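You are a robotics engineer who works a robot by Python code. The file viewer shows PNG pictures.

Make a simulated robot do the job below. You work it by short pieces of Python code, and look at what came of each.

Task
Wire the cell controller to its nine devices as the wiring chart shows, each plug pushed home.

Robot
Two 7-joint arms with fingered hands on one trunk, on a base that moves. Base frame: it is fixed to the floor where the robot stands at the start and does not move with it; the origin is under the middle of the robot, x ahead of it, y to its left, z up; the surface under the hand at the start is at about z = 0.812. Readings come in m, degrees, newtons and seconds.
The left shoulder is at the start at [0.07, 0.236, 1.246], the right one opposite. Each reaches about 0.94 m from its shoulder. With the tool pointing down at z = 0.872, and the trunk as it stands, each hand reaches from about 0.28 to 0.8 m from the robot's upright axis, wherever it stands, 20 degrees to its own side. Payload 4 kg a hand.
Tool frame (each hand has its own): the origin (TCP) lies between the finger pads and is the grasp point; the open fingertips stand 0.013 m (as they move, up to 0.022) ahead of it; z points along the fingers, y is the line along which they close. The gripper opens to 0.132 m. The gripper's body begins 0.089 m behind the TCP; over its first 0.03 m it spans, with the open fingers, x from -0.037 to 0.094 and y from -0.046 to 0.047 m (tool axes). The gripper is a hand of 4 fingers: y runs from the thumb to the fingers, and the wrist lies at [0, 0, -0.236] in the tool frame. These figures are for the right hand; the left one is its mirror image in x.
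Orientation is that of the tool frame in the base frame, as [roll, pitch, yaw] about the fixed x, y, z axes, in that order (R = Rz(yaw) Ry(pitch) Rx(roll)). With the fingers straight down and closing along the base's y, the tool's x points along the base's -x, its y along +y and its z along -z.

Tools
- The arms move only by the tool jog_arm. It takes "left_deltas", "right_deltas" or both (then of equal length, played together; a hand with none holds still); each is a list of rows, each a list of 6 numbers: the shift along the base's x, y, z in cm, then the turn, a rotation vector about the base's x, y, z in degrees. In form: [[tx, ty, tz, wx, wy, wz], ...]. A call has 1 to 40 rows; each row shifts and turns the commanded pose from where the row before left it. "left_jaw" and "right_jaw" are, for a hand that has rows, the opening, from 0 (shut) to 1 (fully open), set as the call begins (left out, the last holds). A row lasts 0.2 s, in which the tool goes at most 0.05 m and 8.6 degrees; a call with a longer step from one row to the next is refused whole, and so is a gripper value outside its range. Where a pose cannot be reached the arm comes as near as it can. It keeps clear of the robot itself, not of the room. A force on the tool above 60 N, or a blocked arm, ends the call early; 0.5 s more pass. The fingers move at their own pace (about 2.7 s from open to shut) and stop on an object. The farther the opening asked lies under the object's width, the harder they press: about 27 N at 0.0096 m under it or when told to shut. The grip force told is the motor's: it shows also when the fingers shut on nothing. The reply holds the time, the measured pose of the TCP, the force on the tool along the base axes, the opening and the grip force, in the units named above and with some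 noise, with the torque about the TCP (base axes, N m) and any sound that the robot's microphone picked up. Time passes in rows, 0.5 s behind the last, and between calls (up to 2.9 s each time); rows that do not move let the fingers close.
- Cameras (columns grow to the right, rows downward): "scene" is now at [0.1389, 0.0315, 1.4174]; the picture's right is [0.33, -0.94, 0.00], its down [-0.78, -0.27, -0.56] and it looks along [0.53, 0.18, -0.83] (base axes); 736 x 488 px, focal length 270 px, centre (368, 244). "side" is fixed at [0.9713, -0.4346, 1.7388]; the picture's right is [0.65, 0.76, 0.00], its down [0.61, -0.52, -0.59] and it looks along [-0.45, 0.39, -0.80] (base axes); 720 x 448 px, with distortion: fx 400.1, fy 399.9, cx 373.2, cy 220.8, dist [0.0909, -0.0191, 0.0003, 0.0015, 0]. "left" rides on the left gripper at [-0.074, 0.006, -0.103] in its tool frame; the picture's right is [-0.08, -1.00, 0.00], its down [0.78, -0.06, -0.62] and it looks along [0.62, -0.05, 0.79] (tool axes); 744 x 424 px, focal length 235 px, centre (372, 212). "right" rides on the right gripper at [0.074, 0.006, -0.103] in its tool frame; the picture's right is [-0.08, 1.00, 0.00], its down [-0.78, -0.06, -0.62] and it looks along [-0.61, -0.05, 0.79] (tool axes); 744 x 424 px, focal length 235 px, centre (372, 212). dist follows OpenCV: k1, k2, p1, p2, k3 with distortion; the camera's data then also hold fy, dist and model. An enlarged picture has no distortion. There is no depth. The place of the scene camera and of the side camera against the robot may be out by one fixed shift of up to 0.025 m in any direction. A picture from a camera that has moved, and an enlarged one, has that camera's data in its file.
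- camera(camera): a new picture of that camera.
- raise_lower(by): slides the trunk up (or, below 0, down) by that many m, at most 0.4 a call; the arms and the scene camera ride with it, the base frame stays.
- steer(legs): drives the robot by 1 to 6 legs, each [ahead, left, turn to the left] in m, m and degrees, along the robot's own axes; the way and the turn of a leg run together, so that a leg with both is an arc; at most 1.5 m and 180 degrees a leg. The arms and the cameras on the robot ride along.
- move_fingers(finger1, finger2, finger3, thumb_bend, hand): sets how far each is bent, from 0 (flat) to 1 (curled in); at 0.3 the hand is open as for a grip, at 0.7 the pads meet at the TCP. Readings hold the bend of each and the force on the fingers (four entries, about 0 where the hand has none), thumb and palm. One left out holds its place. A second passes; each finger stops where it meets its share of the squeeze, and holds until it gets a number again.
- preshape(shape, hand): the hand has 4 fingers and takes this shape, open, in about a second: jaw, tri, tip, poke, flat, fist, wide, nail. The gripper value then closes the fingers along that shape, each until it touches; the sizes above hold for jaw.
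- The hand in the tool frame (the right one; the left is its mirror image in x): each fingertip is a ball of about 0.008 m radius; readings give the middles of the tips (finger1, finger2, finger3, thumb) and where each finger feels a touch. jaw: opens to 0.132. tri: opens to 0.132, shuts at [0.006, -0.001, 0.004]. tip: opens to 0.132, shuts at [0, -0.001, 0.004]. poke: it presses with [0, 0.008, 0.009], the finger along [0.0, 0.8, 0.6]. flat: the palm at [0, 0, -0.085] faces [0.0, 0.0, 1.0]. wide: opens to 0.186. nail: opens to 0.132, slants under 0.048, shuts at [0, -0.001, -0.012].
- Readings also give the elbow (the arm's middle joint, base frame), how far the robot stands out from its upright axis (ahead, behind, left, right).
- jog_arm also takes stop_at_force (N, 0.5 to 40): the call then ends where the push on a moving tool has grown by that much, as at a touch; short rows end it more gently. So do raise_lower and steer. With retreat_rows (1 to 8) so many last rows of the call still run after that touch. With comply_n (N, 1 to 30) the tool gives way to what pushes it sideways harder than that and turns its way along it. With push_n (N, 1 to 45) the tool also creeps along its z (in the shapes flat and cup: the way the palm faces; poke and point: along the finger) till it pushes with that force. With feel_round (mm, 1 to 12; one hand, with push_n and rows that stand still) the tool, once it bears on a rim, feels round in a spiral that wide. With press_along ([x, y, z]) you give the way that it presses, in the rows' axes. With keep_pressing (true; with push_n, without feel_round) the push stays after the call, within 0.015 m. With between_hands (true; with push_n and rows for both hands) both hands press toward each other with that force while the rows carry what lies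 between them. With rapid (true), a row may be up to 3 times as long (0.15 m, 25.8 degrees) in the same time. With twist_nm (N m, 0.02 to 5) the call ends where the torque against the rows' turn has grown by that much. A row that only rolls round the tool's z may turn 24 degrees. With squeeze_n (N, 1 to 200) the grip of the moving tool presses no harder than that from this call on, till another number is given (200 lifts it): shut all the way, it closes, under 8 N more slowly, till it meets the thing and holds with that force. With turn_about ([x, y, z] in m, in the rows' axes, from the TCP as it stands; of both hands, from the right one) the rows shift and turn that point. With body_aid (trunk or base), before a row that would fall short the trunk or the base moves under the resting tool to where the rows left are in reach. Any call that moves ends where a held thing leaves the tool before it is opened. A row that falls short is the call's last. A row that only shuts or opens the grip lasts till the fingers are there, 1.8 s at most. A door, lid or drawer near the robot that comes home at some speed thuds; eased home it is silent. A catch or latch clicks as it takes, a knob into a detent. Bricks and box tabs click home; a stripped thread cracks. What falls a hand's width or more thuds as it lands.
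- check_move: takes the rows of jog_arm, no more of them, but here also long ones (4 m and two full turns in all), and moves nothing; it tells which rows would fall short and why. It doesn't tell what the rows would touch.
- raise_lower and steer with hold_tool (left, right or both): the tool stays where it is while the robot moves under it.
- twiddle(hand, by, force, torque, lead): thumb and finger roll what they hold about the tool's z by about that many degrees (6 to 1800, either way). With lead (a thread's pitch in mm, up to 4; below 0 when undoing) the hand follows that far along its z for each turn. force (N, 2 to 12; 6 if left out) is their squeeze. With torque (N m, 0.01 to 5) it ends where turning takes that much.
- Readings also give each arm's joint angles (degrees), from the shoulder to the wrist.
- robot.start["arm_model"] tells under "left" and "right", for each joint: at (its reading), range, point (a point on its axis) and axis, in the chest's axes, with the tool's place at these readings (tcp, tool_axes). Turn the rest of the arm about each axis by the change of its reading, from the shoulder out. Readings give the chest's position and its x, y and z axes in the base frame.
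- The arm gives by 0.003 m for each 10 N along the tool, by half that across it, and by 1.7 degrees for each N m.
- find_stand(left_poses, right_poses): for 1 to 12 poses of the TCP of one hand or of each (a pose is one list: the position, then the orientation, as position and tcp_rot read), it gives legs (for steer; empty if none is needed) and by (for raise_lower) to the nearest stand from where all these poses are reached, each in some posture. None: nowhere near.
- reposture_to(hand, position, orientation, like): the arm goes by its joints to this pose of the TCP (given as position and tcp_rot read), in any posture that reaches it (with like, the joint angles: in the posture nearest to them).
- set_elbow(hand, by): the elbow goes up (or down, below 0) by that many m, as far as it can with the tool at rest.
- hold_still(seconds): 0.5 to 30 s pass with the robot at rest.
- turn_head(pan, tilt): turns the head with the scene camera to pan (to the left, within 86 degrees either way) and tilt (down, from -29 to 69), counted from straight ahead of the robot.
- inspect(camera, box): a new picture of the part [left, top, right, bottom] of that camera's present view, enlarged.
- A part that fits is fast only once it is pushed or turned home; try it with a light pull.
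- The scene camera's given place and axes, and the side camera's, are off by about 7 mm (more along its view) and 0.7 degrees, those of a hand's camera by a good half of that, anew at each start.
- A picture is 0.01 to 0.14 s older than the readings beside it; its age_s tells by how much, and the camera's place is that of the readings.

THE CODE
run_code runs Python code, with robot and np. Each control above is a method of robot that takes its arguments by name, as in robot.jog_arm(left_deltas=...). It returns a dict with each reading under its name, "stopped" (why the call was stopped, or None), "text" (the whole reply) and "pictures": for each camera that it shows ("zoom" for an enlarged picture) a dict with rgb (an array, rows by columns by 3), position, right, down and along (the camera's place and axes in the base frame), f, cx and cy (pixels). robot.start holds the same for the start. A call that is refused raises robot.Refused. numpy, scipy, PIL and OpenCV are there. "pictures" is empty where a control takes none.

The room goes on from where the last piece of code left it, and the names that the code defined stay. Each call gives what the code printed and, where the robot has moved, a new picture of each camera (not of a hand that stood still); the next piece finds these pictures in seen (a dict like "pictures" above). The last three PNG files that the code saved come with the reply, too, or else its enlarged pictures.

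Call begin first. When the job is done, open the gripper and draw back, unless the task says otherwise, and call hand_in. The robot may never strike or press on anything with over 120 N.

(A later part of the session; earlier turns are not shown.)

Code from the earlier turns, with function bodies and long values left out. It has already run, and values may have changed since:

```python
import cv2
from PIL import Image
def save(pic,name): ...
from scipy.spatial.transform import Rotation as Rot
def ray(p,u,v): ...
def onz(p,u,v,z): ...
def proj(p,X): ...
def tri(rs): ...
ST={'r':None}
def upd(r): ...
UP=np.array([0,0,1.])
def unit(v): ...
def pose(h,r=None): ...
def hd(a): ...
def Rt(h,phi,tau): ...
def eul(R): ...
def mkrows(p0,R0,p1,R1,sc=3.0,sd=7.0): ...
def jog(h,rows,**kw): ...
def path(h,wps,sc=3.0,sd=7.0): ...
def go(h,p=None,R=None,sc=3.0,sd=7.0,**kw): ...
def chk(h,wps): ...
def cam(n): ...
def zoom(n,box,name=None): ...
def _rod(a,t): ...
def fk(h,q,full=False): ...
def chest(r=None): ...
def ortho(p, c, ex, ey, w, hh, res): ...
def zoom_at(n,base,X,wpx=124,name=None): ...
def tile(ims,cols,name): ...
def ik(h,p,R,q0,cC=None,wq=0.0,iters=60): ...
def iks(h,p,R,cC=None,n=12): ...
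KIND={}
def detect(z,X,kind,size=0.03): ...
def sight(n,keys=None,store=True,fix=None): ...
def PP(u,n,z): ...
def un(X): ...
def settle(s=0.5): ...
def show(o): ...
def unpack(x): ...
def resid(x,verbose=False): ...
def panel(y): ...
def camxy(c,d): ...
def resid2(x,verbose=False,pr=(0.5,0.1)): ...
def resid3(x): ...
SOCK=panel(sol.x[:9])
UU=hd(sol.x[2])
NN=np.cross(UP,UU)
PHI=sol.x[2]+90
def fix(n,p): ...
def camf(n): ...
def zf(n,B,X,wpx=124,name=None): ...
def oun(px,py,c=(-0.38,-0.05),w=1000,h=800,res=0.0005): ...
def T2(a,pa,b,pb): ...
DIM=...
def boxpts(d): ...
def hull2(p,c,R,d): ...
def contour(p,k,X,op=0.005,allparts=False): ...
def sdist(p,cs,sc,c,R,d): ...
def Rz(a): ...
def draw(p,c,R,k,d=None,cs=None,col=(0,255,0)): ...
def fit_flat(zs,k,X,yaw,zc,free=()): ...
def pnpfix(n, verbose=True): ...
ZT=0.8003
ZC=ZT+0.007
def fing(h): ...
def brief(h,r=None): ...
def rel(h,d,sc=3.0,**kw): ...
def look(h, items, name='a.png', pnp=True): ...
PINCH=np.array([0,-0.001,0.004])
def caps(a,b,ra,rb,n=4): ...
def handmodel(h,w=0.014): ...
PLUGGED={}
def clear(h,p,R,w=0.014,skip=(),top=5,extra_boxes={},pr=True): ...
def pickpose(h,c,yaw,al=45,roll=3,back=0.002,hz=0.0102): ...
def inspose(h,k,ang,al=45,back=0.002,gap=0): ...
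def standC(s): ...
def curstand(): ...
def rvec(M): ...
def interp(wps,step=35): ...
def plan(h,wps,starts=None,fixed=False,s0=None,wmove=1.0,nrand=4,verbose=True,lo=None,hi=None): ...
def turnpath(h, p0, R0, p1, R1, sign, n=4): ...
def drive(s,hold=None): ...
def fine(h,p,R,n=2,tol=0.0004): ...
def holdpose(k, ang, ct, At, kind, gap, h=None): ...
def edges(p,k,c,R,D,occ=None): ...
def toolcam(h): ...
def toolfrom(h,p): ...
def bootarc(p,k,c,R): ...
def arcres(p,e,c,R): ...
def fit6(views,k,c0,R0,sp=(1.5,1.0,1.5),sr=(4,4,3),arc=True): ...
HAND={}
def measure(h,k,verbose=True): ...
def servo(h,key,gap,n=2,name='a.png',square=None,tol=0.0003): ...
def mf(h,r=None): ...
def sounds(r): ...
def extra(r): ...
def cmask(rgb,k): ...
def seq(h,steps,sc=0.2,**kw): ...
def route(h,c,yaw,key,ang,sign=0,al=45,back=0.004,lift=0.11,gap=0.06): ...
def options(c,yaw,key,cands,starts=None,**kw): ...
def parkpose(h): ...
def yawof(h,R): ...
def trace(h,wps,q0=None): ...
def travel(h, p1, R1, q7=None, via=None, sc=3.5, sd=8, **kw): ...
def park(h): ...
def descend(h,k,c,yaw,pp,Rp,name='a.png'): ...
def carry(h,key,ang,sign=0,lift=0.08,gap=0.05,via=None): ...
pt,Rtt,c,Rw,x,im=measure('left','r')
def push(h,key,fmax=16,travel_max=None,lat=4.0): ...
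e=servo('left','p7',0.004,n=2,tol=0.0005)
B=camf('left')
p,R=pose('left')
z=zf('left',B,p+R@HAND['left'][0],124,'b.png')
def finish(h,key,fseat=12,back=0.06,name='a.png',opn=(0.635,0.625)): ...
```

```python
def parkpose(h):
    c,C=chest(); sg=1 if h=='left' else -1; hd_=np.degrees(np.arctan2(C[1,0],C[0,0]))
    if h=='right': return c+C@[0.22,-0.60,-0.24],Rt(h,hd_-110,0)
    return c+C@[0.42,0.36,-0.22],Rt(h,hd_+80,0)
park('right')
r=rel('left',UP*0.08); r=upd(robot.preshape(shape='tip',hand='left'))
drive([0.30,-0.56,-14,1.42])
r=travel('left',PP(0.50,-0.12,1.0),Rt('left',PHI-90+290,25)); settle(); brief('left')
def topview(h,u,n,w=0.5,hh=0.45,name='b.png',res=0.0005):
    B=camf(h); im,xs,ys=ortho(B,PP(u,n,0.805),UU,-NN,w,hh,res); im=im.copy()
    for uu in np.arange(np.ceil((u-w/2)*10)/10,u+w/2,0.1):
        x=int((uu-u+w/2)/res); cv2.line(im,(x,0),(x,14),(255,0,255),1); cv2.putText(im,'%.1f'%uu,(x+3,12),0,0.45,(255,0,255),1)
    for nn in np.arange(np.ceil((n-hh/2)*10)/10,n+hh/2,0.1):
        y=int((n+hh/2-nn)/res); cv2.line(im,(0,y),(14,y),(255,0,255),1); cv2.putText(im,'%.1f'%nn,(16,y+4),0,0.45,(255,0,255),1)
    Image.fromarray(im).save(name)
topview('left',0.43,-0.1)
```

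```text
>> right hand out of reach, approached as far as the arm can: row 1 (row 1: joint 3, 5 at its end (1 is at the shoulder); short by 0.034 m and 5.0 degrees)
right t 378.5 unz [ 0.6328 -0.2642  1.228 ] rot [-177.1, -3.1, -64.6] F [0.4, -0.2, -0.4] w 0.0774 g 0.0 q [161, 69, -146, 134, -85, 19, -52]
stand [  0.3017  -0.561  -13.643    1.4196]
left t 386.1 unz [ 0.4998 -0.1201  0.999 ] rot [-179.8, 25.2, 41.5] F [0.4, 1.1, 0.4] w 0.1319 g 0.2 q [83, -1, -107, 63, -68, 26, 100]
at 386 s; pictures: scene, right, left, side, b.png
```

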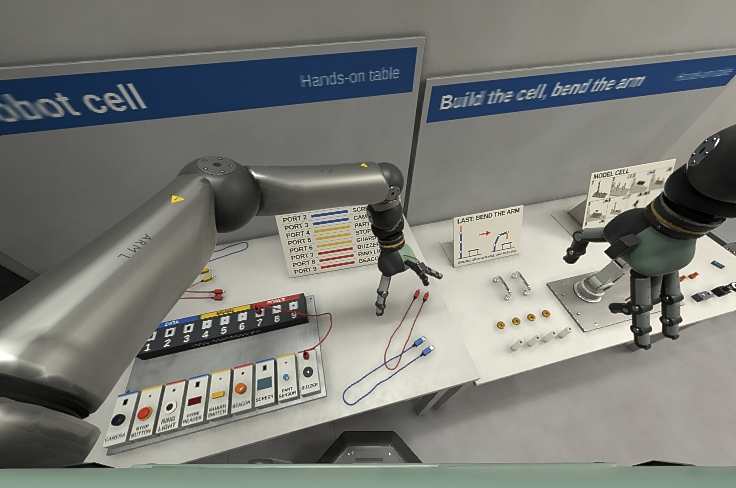

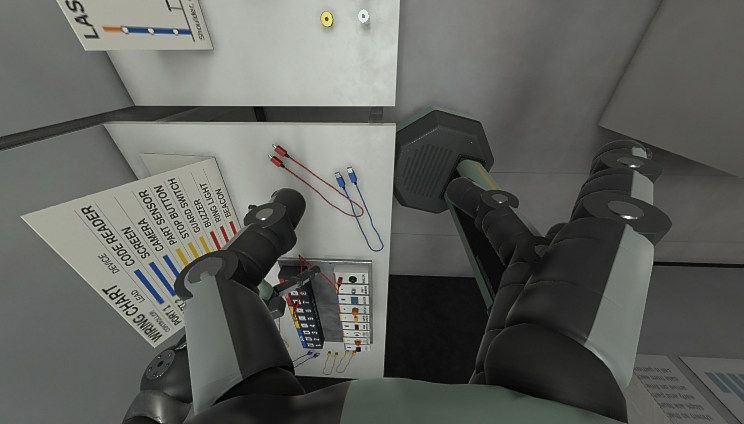

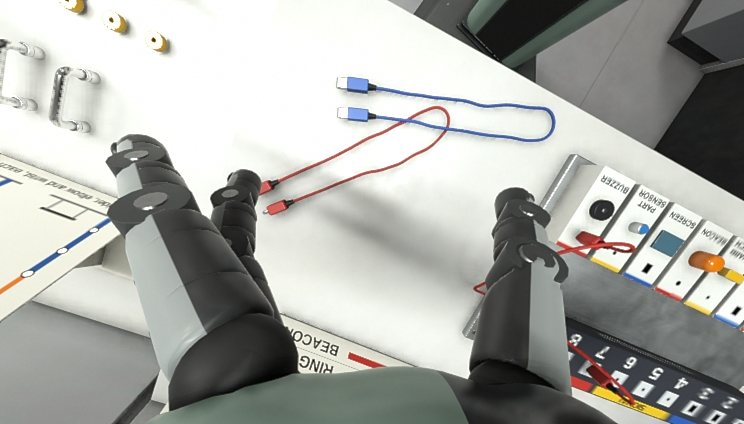

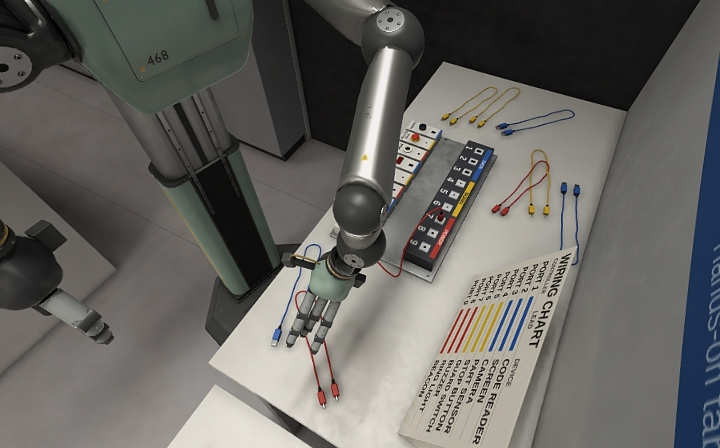

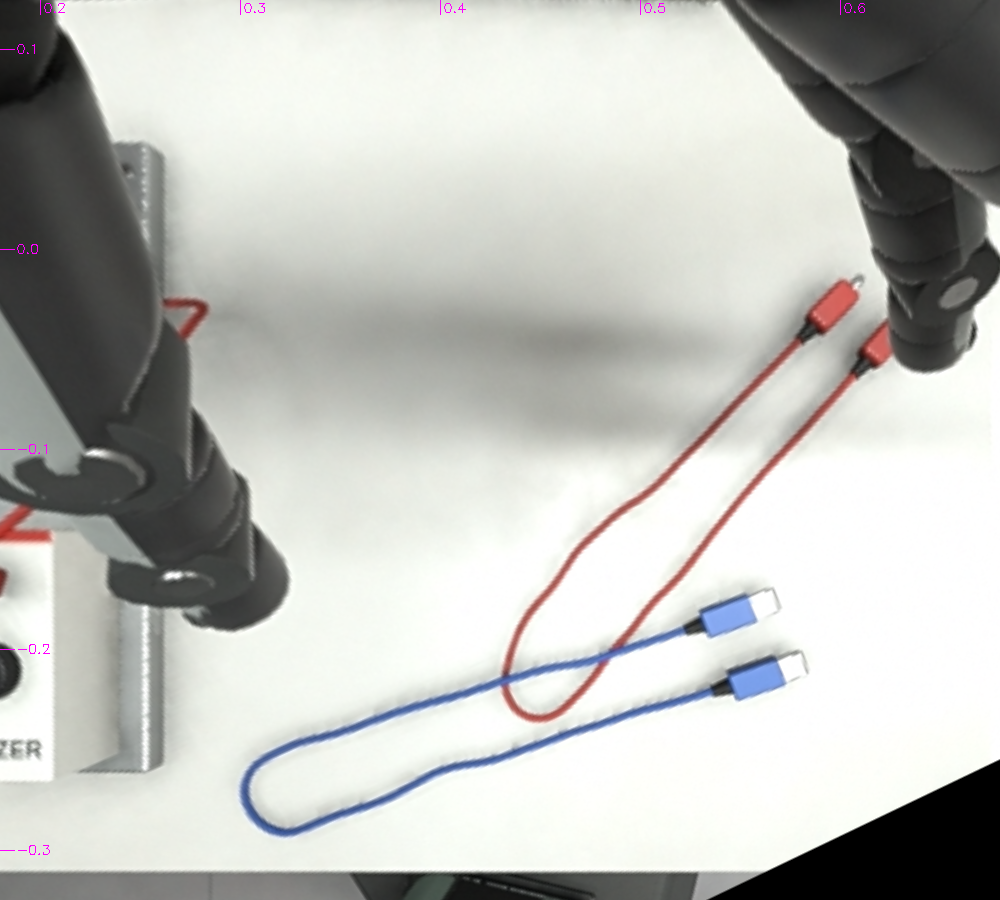

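```python
c,C=chest()
qpark=np.array([45,65,-85,75,-50,10,-30.]); p,R,P,A=fk('right',qpark,True); print(p,eul(R),P[3],un(c+C@p))
q0=np.array(ST['r']['right_joint angles'])
for s in np.linspace(0,1,5):
    p_,R_,P,A=fk('right',q0+(qpark-q0)*s,True); print(un(c+C@p_),un(c+C@P[3]))
(cA,yA),(cB,yB)=look('left',[('b',PP(0.545,-0.183,ZC),PHI-90+17),('b',PP(0.558,-0.215,ZC),PHI-90+17)])
```

```text
[ 0.4003 -0.437  -0.6059] [164.36934531050727, 9.198284813765088, -145.00226732146967] [ 0.1928 -0.5386 -0.1219] [ 0.8199 -0.276   0.819 ]
[ 0.7518 -0.2883  1.2266] [ 0.8758 -0.5554  1.548 ]
[ 0.7406 -0.2253  1.1638] [ 0.8838 -0.5009  1.5095]
[ 0.7435 -0.1863  1.0706] [ 0.8869 -0.468   1.4467]
[ 0.7687 -0.1941  0.9505] [ 0.8828 -0.4668  1.3724]
[ 0.8199 -0.276   0.819 ] [ 0.8712 -0.5002  1.3034]
pnp left 7 shift(u,n,z) mm [0.76 0.43 0.69] rot [-0.07 -0.04  0.05]
b [ 0.5448 -0.1819  0.8073] yaw -49.4 panel 19.2 err 0.1
b [ 0.5586 -0.2127  0.8073] yaw -50.4 panel 18.2 err 0.09
at 386 s; pictures: a.png
```

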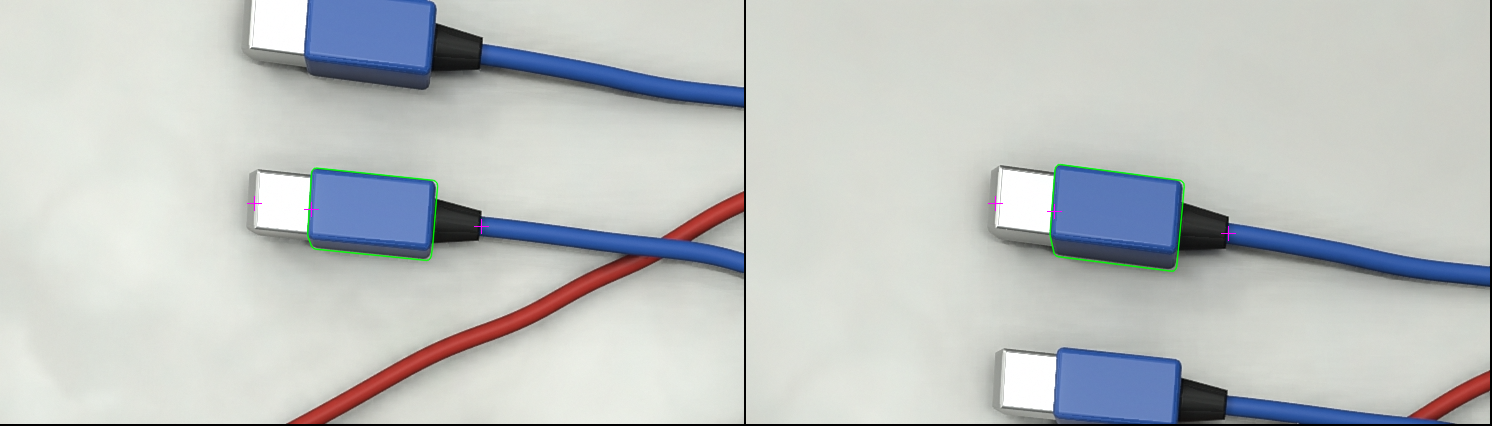

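```python
DIM['b']['pin']=0.013
def separate(h,cM,yM,cO,yO,phi,dist=0.029,q7=None):
    a=hd((yM+yO)/2); lat=np.cross(UP,a); g=(cM-cO)@lat; lat=lat*np.sign(g); mid=cM-lat*abs(g)/2
    Rs=Rt(h,phi,0); mid=mid+Rs[:,1]*0.001
    clear(h,mid*[1,1,0]+UP*0.816,Rs,0.004,skip=('table',),top=3); clear(h,(mid+lat*dist)*[1,1,0]+UP*0.816,Rs,0.004,skip=('table',),top=3)
    r=travel(h,mid+UP*0.12,Rs,q7=q7,jaw=0.035); brief(h)
    if r['stopped'] or np.linalg.norm(pose(h)[0]-mid-UP*0.12)>0.01: return
    r=go(h,mid+UP*0.03,Rs,sc=1.5); fine(h,mid+UP*0.026,Rs,n=2,tol=0.0006)
    r=jog(h,[[0,0,-0.25,0,0,0]]*4+[[0,0,-0.12,0,0,0]]*9,stop_at_force=2.5); settle(); z=pose(h)[0][2]; print('touch z',z)
    if z<0.8195:
        r=rel(h,lat*dist,sc=0.3,stop_at_force=8); r=rel(h,-lat*0.003)
    r=rel(h,UP*0.08,sc=1.5); brief(h)
separate('left',cB,yB,cA,yA,yA-90)
r=travel('left',PP(0.52,-0.15,0.97),Rt('left',PHI-90+290,25),jaw=0.7); settle(); brief('left')
(cA,yA),(cB,yB)=look('left',[('b',cA,yA),('b',cB-np.cross(UP,hd(yB))*0.027,yB)])
```

```text
clear: plate/thumb 243.8, dev9/thumb 251.9, dev9/palm 260.8
clear: plate/thumb 253.0, dev9/thumb 261.2, plate/palm 269.6
left t 387.5 unz [ 0.5531 -0.1964  0.9279] rot [179.8, 0.0, 40.4] F [-0.7, -0.7, 0.0] w 0.0715 g 0.1 q [80, -18, -114, 70, -66, -2, 122]
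touch z 0.8301
left t 398.0 unz [ 0.5538 -0.1955  0.9103] rot [-179.7, 0.1, 40.8] F [-0.5, -0.5, 0.0] w 0.0038 g 0.0 q [67, -16, -99, 61, -77, -18, 110]
left t 400.0 unz [ 0.5205 -0.15    0.9698] rot [179.7, 25.0, 41.4] F [-0.2, -0.9, 0.3] w 0.0907 g 0.1 q [76, -3, -100, 60, -71, 17, 98]
pnp left 2 shift(u,n,z) mm [ 0.49 -0.05 -0.69] rot [-0.04 -0.01  0.02]
b [ 0.5439 -0.1816  0.8073] yaw -49.5 panel 19.2 err 0.13
b [ 0.5576 -0.2124  0.8073] yaw -50.4 panel 18.3 err 0.1
at 400 s; pictures: scene, left, side, a.png
```

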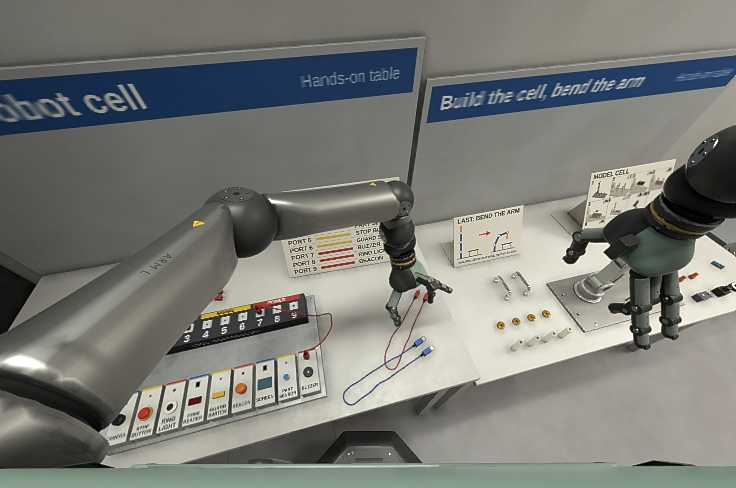

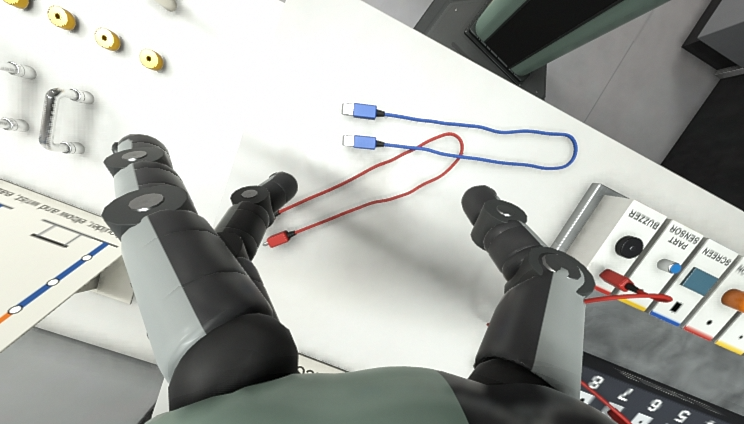

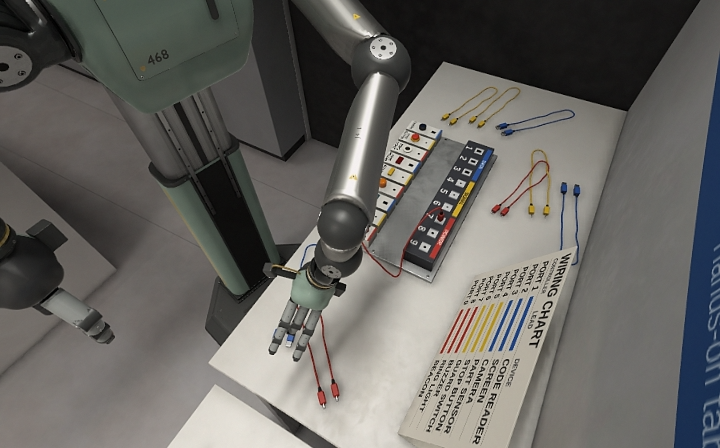

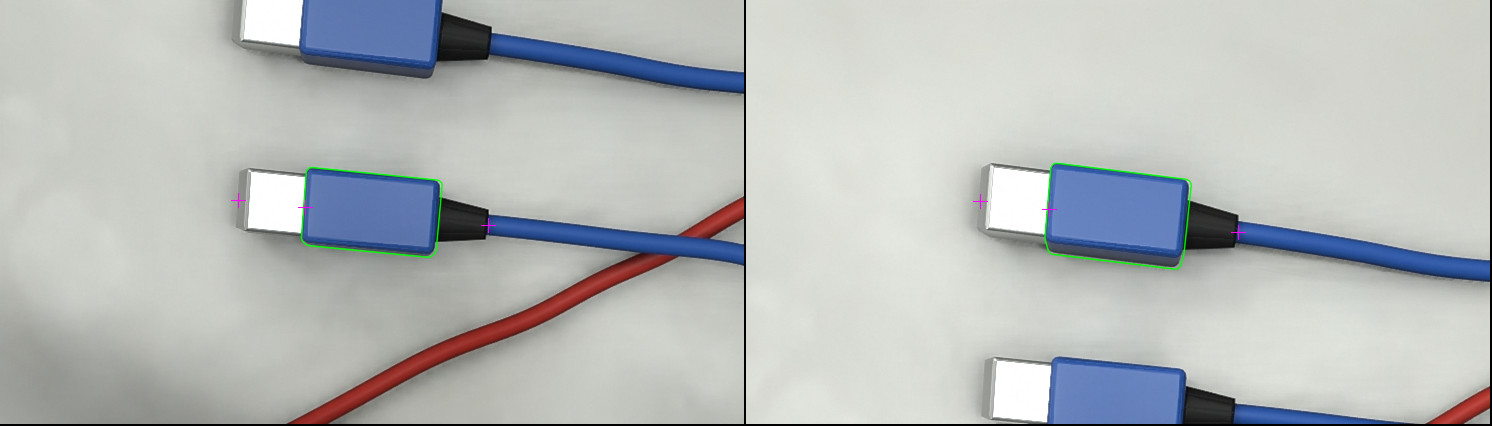

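```python
def sounds(r): 
    return [l for l in r['text'].split('\n') if (l.split(':')[0] not in robot.start or l.startswith('stopped')) and not any(s in l for s in('mean force','joints allow','_touch'))and l.strip()]
a=hd((yA+yB)/2); lat=np.cross(UP,a); g=(cB-cA)@lat; lat=lat*np.sign(g); mid=cB-lat*abs(g)/2; Rs=Rt('left',yA-90,0); mid=mid+Rs[:,1]*0.001
r=travel('left',mid+UP*0.12,Rs,jaw=0.035); r=go('left',mid+UP*0.03,Rs,sc=1.5); brief('left'); fine('left',mid+UP*0.026,Rs,n=2,tol=0.0006); brief('left')
r=jog('left',[[0,0,-0.25,0,0,0]]*4+[[0,0,-0.12,0,0,0]]*9,stop_at_force=2.5); print(r['stopped']); brief('left'); print([l for l in r['text'].split('\n') if not l.startswith(('right','left'))])
z=zoom('left',[290,140,470,250],'a.png')
```

```text
left t 403.4 unz [ 0.5542 -0.1956  0.8364] rot [-179.7, 0.1, 40.4] F [0.2, 0.4, -0.4] w 0.005 g 0.1 q [64, -21, -114, 49, -64, -10, 106]
left t 406.4 unz [ 0.5537 -0.1961  0.8341] rot [-179.8, 0.1, 40.4] F [0.4, 0.2, 0.7] w 0.005 g 0.0 q [62, -21, -112, 48, -65, -12, 104]
None
left t 409.9 unz [ 0.5533 -0.1955  0.8258] rot [179.8, 0.0, 40.4] F [0.3, -0.7, 1.0] w 0.005 g 0.1 q [53, -18, -93, 43, -69, -30, 90]
['t: 409.9', 'trunk travel left (down, up): [-0.907, 0.033]', 'robot x, y, heading: [0.1242, -0.2762, 7.8]', 'stands out: [0.517, 0.288, 0.305, 0.637]', 'chest position: [0.1307, -0.2774, 1.4263]', 'chest axes: [[0.9909, 0.1348, -0.0028], [-0.1348, 0.9909, 0.0024], [0.0031, -0.002, 1.0]]', 'head pan, tilt: [0.0, 50.0]']
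at 410 s; pictures: scene, left, side, a.png
```

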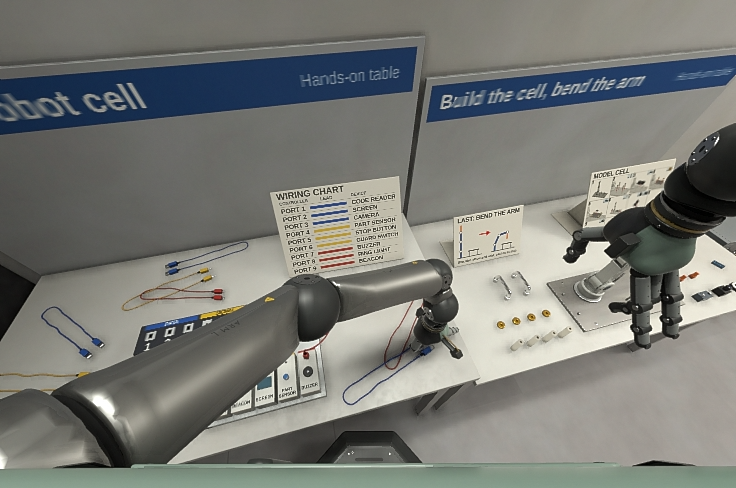

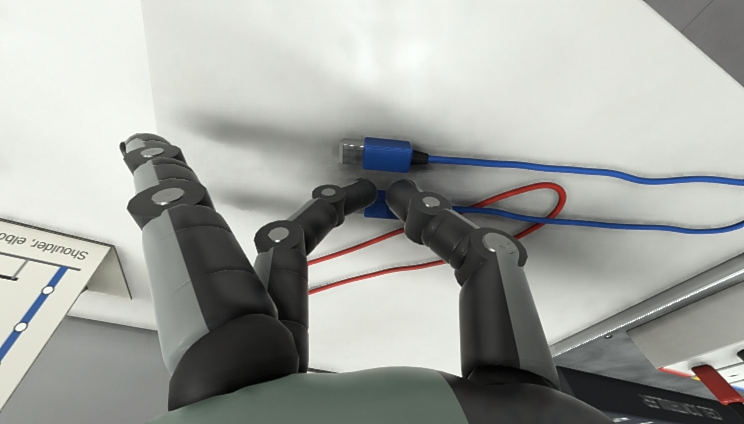

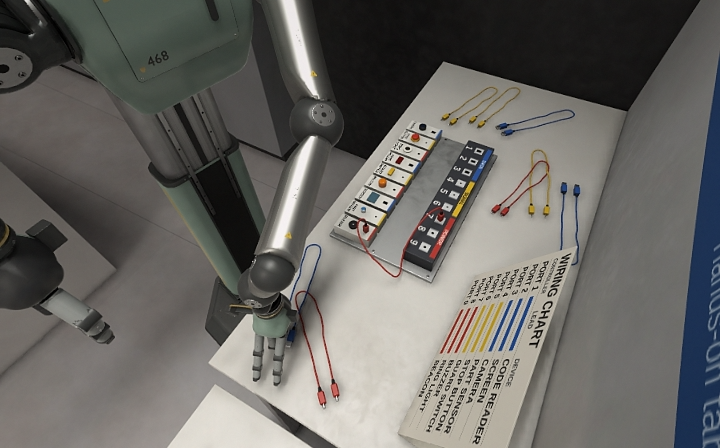

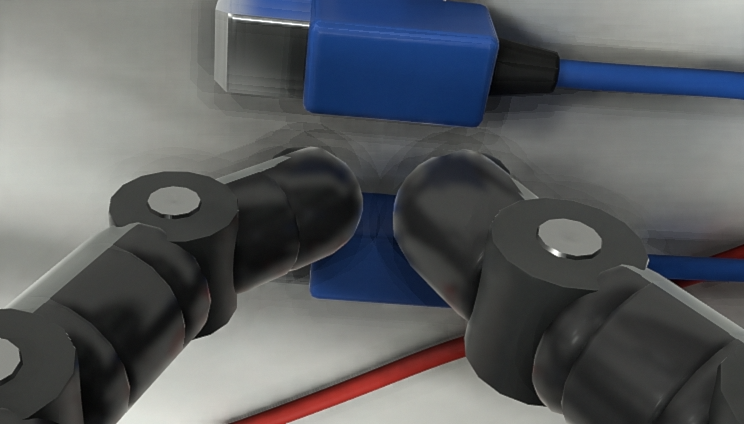

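```python
settle(1); brief('left')
r=rel('left',UP*0.10,sc=1.5); settle(); brief('left')
res=plan('left',[(mid+UP*0.1,Rs),(mid+UP*0.008,Rs),(mid+UP*0.008+lat*0.03,Rs)],starts=[ST['r']['left_joint angles']])
O=options(cA,yA,'d7',[('left',0,0),('left',0,1),('left',0,-1)],starts=[[80,30,-100,80,-50,10,q7] for q7 in(-90,0)])
```

```text
left t 410.9 unz [ 0.5535 -0.1951  0.8261] rot [179.7, 0.0, 40.5] F [-0.4, 0.8, -0.4] w 0.005 g 0.0 q [53, -18, -93, 44, -69, -30, 90]
left t 413.2 unz [ 0.5543 -0.1953  0.9266] rot [179.8, 0.0, 40.5] F [0.0, 0.6, 0.1] w 0.005 g 0.2 q [65, -15, -93, 62, -81, -23, 109]
left cost 0.2 stand [  0.38  -0.62 -29.06   1.45] margin 26 q0 [79, 12, -119, 88, -58, -10, 124] qN [65, 7, -117, 73, -55, -16, 115]
== left 0 0
   pick tail_d9/wrist 128, plate/cam 136 | ins ctrl/outer 6, feat7/ttip 7, dev7/ttip 8, dev7/ftip 8
   cost 0.5 stand [ 0.32 -0.64 -8.53  1.38] margin 30 [59, 13, -117, 81, -4, -18, -12] [54, 68, -97, 91, -29, 27, 120]
   cost 0.6 stand [ 0.33 -0.63 -7.62  1.4 ] margin 35 [50, 16, -104, 79, -9, -18, -25] [31, 65, -64, 86, -45, 24, 108]
== left 0 1
   pick tail_d9/wrist 128, plate/cam 136 | ins ctrl/outer 6, feat7/ttip 7, dev7/ttip 8, dev7/ftip 8
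   cost 15.4 stand [ -0.15  -0.59 -45.     1.17] margin 1 [66, -14, -66, 34, -30, -33, -17] [106, 62, -129, 135, -22, -24, -171]
   cost 15.4 stand [ -0.15  -0.59 -45.     1.17] margin 1 [66, -14, -66, 34, -30, -33, -17] [106, 62, -129, 135, -22, -24, -171]
== left 0 -1
   pick tail_d9/wrist 128, plate/cam 136 | ins ctrl/outer 6, feat7/ttip 7, dev7/ttip 8, dev7/ftip 8
   cost 0.5 stand [ 0.32 -0.64 -8.53  1.38] margin 30 [59, 13, -117, 81, -4, -18, -12] [54, 68, -97, 91, -29, 27, 120]
   cost 0.6 stand [ 0.33 -0.63 -7.62  1.4 ] margin 35 [50, 16, -104, 79, -9, -18, -25] [31, 65, -64, 86, -45, 24, 108]
at 413 s; pictures: scene, left, side
```

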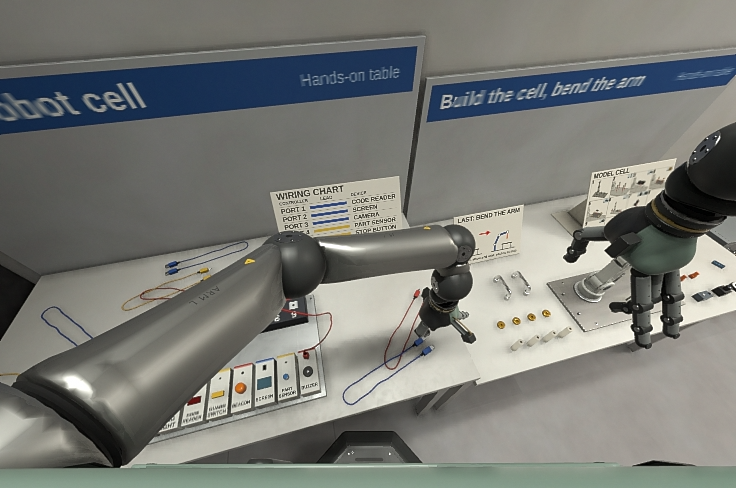

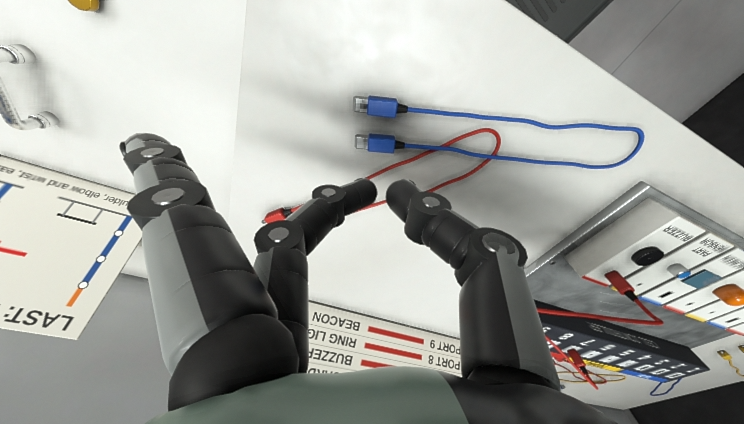

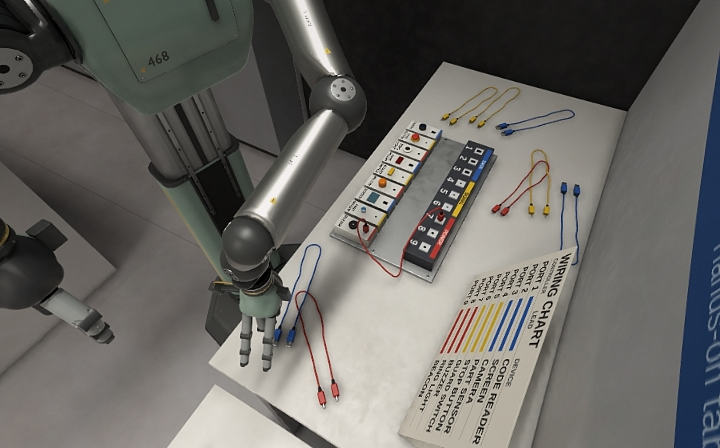

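```python
drive([0.38,-0.62,-27,1.42],hold='left'); brief('left')
separate('left',cB,yB,cA,yA,yA-90)
r=travel('left',PP(0.52,-0.15,0.97),Rt('left',PHI-90+280,25),jaw=0.7); settle(); brief('left')
(cA,yA),(cB,yB)=look('left',[('b',cA,yA),('b',cB-np.cross(UP,hd(yB))*0.027,yB)])
```

```text
stand [  0.3792  -0.6192 -27.0025   1.4259]
left t 417.7 unz [ 0.553  -0.1949  0.9268] rot [179.7, -0.4, 40.5] F [-0.4, -1.0, 0.2] w 0.005 g 0.1 q [64, 16, -88, 89, -83, -25, 116]
clear: plate/thumb 242.8, dev9/thumb 250.9, dev9/palm 259.8
clear: plate/thumb 251.9, dev9/thumb 260.2, plate/palm 268.7
left t 419.0 unz [ 0.5533 -0.1971  0.9267] rot [-179.9, -0.2, 40.5] F [-1.4, -0.2, -0.6] w 0.005 g 0.0 q [69, 16, -96, 90, -78, -20, 118]
   >> stopped in row 13 (left hand): the force on the tool changed by as much as was asked; the commanded pose now lies on the row's line, as far along as the tool got
touch z 0.8145
left t 433.0 unz [ 0.5612 -0.2201  0.8935] rot [-179.9, -0.1, 40.5] F [-0.6, 0.2, 0.8] w 0.0061 g 0.2 q [69, 12, -102, 87, -72, -20, 120]
left t 435.4 unz [ 0.5208 -0.1503  0.9702] rot [-180.0, 24.8, 31.3] F [0.1, 0.5, 0.3] w 0.09 g 0.1 q [80, 24, -103, 77, -71, 19, 90]
pnp left 5 shift(u,n,z) mm [ 0.29 -0.26 -0.2 ] rot [-0.01 -0.    0.02]
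b [ 0.5448 -0.1803  0.8073] yaw -50.3 panel 18.4 err 0.14
b [ 0.5654 -0.2423  0.8073] yaw -55.6 panel 13.0 err 0.24
at 435 s; pictures: scene, right, left, side, a.png
```

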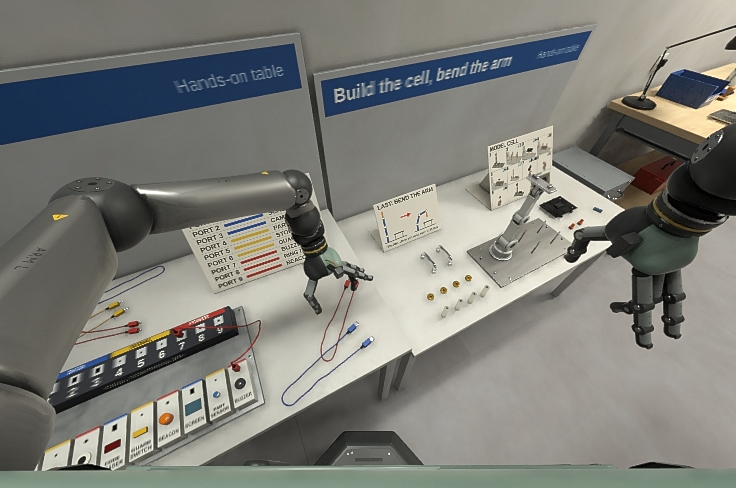

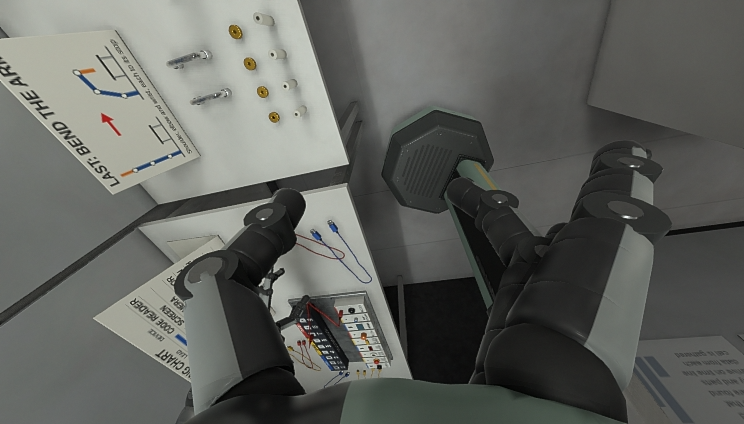

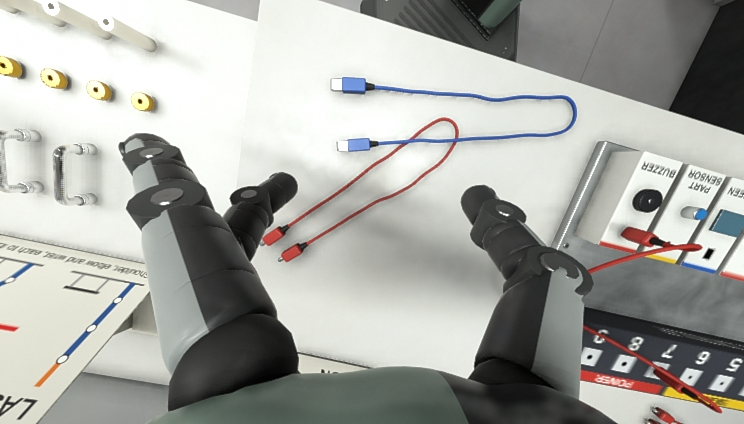

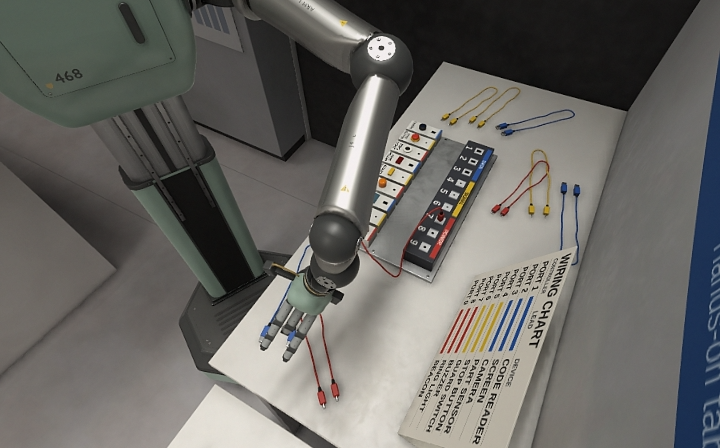

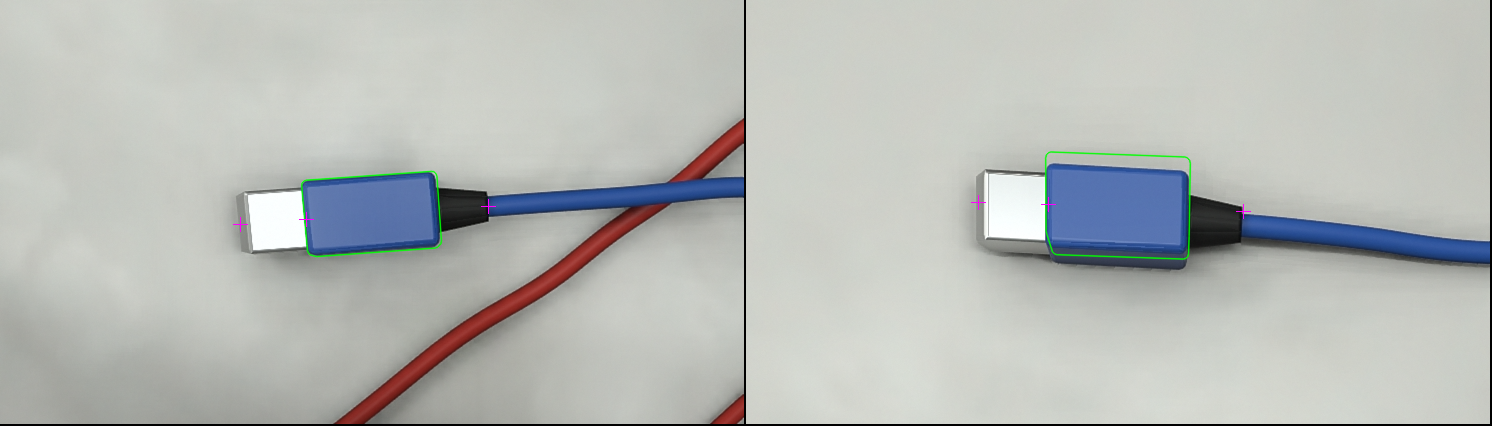

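```python
def cmask(rgb,k):
    hsv=cv2.cvtColor(cv2.GaussianBlur(rgb,(0,0),1),cv2.COLOR_RGB2HSV).astype(int); H,S_,V=hsv[...,0],hsv[...,1],hsv[...,2]
    if k=='r': m=((H<10)|(H>166))&(S_>62)&(V>35)
    if k=='y': m=(H>14)&(H<33)&(S_>80)&(V>45)
    if k=='b': m=(H>100)&(H<125)&(S_>62)&(V>35)
    return m.astype(np.uint8)
def pickpose(h,c,yaw,al=45,roll=1.2,back=0.004,hz=0.0117):
    a=hd(yaw); R=Rt(h,yaw+180,-al); s=np.sign(np.cross(a,R[:,1])[2])
    R=Rot.from_rotvec(a*s*np.radians(roll)).as_matrix()@R
    P=c-a*back; P=np.array([P[0],P[1],ZT+hz]); return P-R@np.array([0,-0.0014,0.004]),R
def descend(h,k,c,yaw,pp,Rp,name='a.png'):
    if pose(h)[0][2]-pp[2]>0.08: go(h,pp+UP*0.07,Rp,sc=2)
    r=go(h,pp+UP*0.025,Rp,sc=0.6,stop_at_force=5)
    if r['stopped']: brief(h); return False
    fine(h,pp+UP*0.020,Rp,n=1,tol=0.001); settle()
    B=camf(h); z=zf(h,B,c,160); pt,Rtt=toolfrom(h,z)
    cf,Rf,x,ims=fit6([z],k,c,Rz(yaw),sp=(0.3,2,1.5),sr=(0.3,0.3,1.0),arc=False); im0=ims[0]
    lat=np.cross(UP,hd(yaw)); d=(cf-c)+(pp+UP*0.020-pt); dl=np.clip(d@lat,-0.003,0.003); da=np.clip((pp-pt)@hd(yaw),-0.002,0.002)
    print('seen off',x.round(1),'lateral fix',round(dl*1000,1),'height',round((pt[2]-pp[2]-(cf-c)[2])*1000,1))
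    sh=(lat*dl+hd(yaw)*da*0.5)*100/4
    r=jog(h,[[sh[0],sh[1],-0.35,0,0,0]]*4+[[0,0,-0.1,0,0,0]]*11,stop_at_force=2.5); settle()
    dz=pose(h)[0][2]-pp[2]; print('touch dz mm',round(dz*1000,1)); ok=bool(r['stopped']) and dz<0.003
    if ok:
        for i in range(4):
            r=jog(h,[[0,0,-0.04,0,0,0]]+[[0]*6]*3)
            if mf(h)[2]>0.8: break
    print('F',mf(h).round(1),ST['r'][h+'_finger forces'],ST['r'].get(h+'_touch'))
    B=camf(h); z=zf(h,B,c,160); tile([im0,draw(z,c,Rz(yaw),k)],2,name)
    HAND[h]=(Rp.T@(c-pp),Rp.T@Rz(yaw))
    return ok
def grab(h,k,name='b.png',aim=0.73):
    r=upd(robot.move_fingers(finger1=0,finger3=0,finger2=aim,thumb_bend=aim,hand=h)); extra(r); settle(0.5); fing(h)
    r=rel(h,UP*0.025,sc=0.5); settle(0.5); fing(h)
    ct,At=HAND[h]; B=camf(h); pt,Rtt=toolfrom(h,B); z=zf(h,B,pt+Rtt@ct,124)
    c,Rw,x,ims=fit6([z],k,pt+Rtt@ct,Rtt@At,sp=(1.0,1.5,1.5)); HAND[h]=(Rtt.T@(c-pt),Rtt.T@Rw)
    print('fit',x.round(1),'pinch in plug axes',(HAND[h][1].T@(PINCH-HAND[h][0])*1000).round(1)); save({'rgb':ims[0]},name)
w=route('left',cA,yA,'d7',0,-1)
drive([0.33,-0.63,-8,1.39],hold='left')
pp,Rp=w[0]
r=travel('left',pp+UP*0.12,Rp,q7=-15,jaw=0.19); brief('left'); chk('left',w)
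ok=descend('left','b',cA,yA,pp,Rp); brief('left'); print(ok)
```

```text
stand [ 0.3313 -0.6287 -8.0814  1.3933]
left t 445.0 unz [ 0.5395 -0.1836  0.935 ] rot [178.2, -45.1, -48.7] F [-1.3, 0.5, 0.3] w 0.0233 g 0.0 q [81, 14, -126, 102, -6, -26, 5]
every row is in reach
left fingertips at the last pose, as now bent (base frame): [[0.526, 0.08, 0.892], [0.45, 0.057, 0.865], [0.516, 0.111, 0.86], [0.411, 0.042, 0.866]]
seen off [ 0.2  0.4 -0.5  0.2 -0.1  1.1] lateral fix -1.4 height 20.1
   >> stopped in row 12 (left hand): the force on the tool changed by as much as was asked; the commanded pose now lies on the row's line, as far along as the tool got
touch dz mm 0.5
F [-0.1  0.4  1.9] [0.0, 0.0, 0.0, 0.0, 2.4, 0.1] [None, None, None, [-0.0064, -0.0248, 0.0154]]
left t 456.2 unz [ 0.5389 -0.183   0.8153] rot [179.0, -45.3, -49.2] F [0.7, 0.1, 1.6] w 0.0238 g 0.0 q [63, 11, -124, 82, 1, -20, -10]
True
at 456 s; pictures: scene, right, left, side, a.png
```

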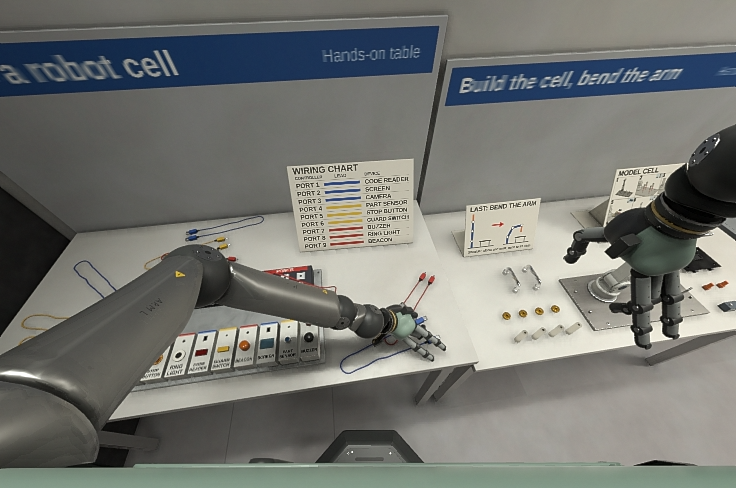

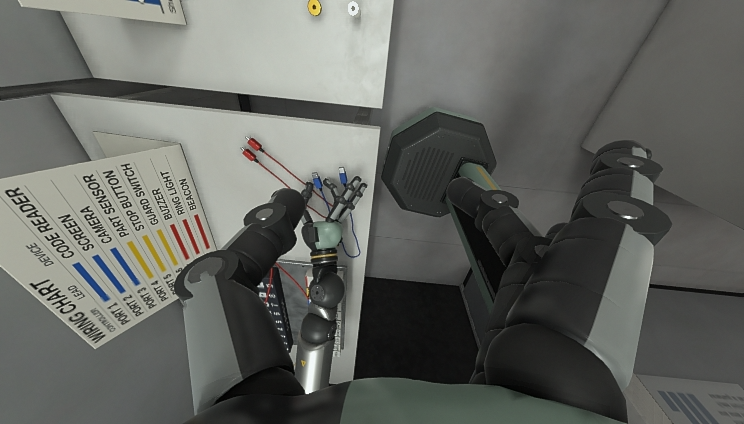

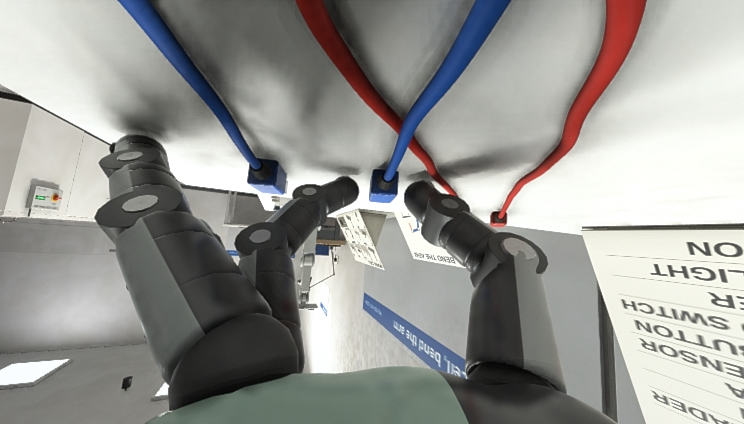

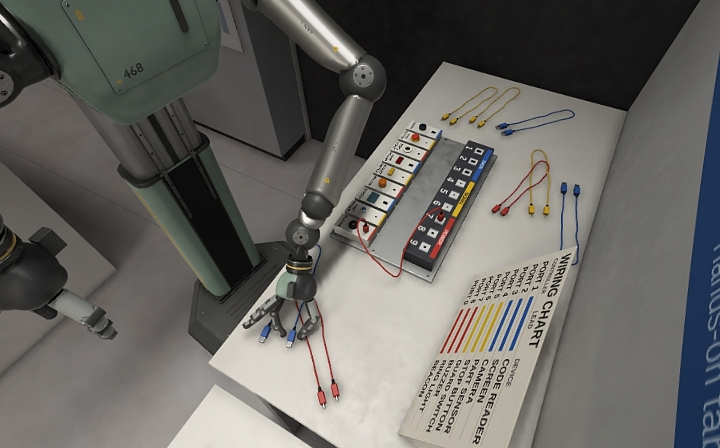

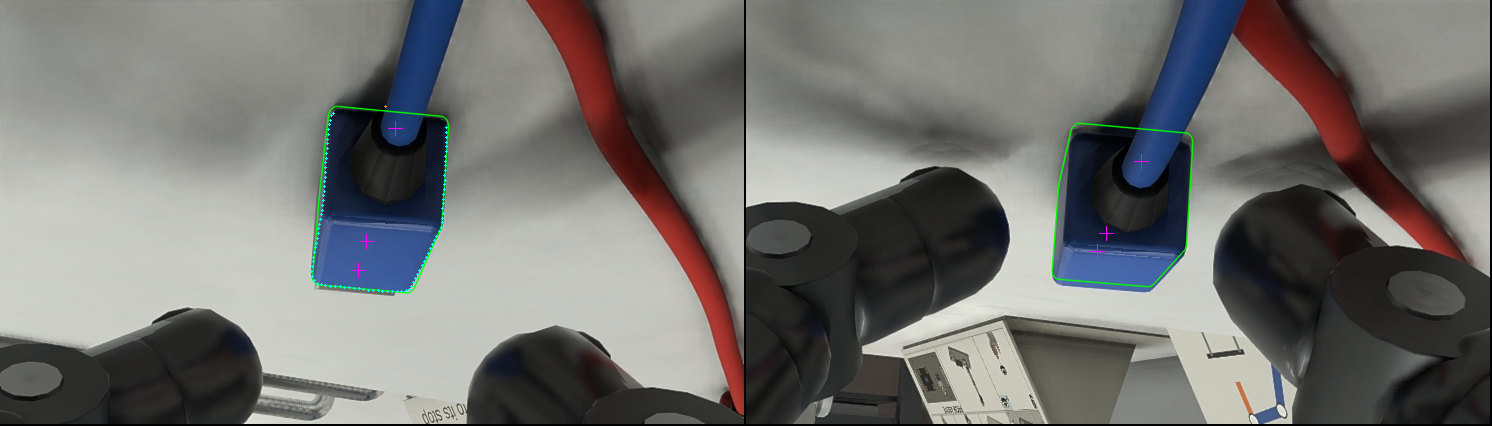

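```python
DIM['b'].update(W=0.0137,H=0.0137,L=0.0258)
grab('left','b')
```

```text
fingers w 0.1058 g 8.1 [[-0.0237, 0.104, -0.014], [0.001, 0.013, 0.0054], [0.0235, 0.1033, -0.0118], [0.0, -0.0147, 0.0048]] [0.0, 0.67, 0.0, 0.68] [0.1, 7.5, 0.0, 0.0, 9.6, 0.0]
fingers w 0.1061 g 7.1 [[-0.0237, 0.104, -0.014], [0.001, 0.013, 0.0054], [0.023, 0.1036, -0.0124], [0.0, -0.0147, 0.0048]] [0.0, 0.67, 0.0, 0.68] [0.1, 7.5, 0.0, 0.0, 7.5, 0.0]
fit [-0.5 -1.8  0.   1.8  0.1  2. ] pinch in plug axes [-3.5  1.7  4.6]
at 460 s; pictures: scene, left, side, b.png
```

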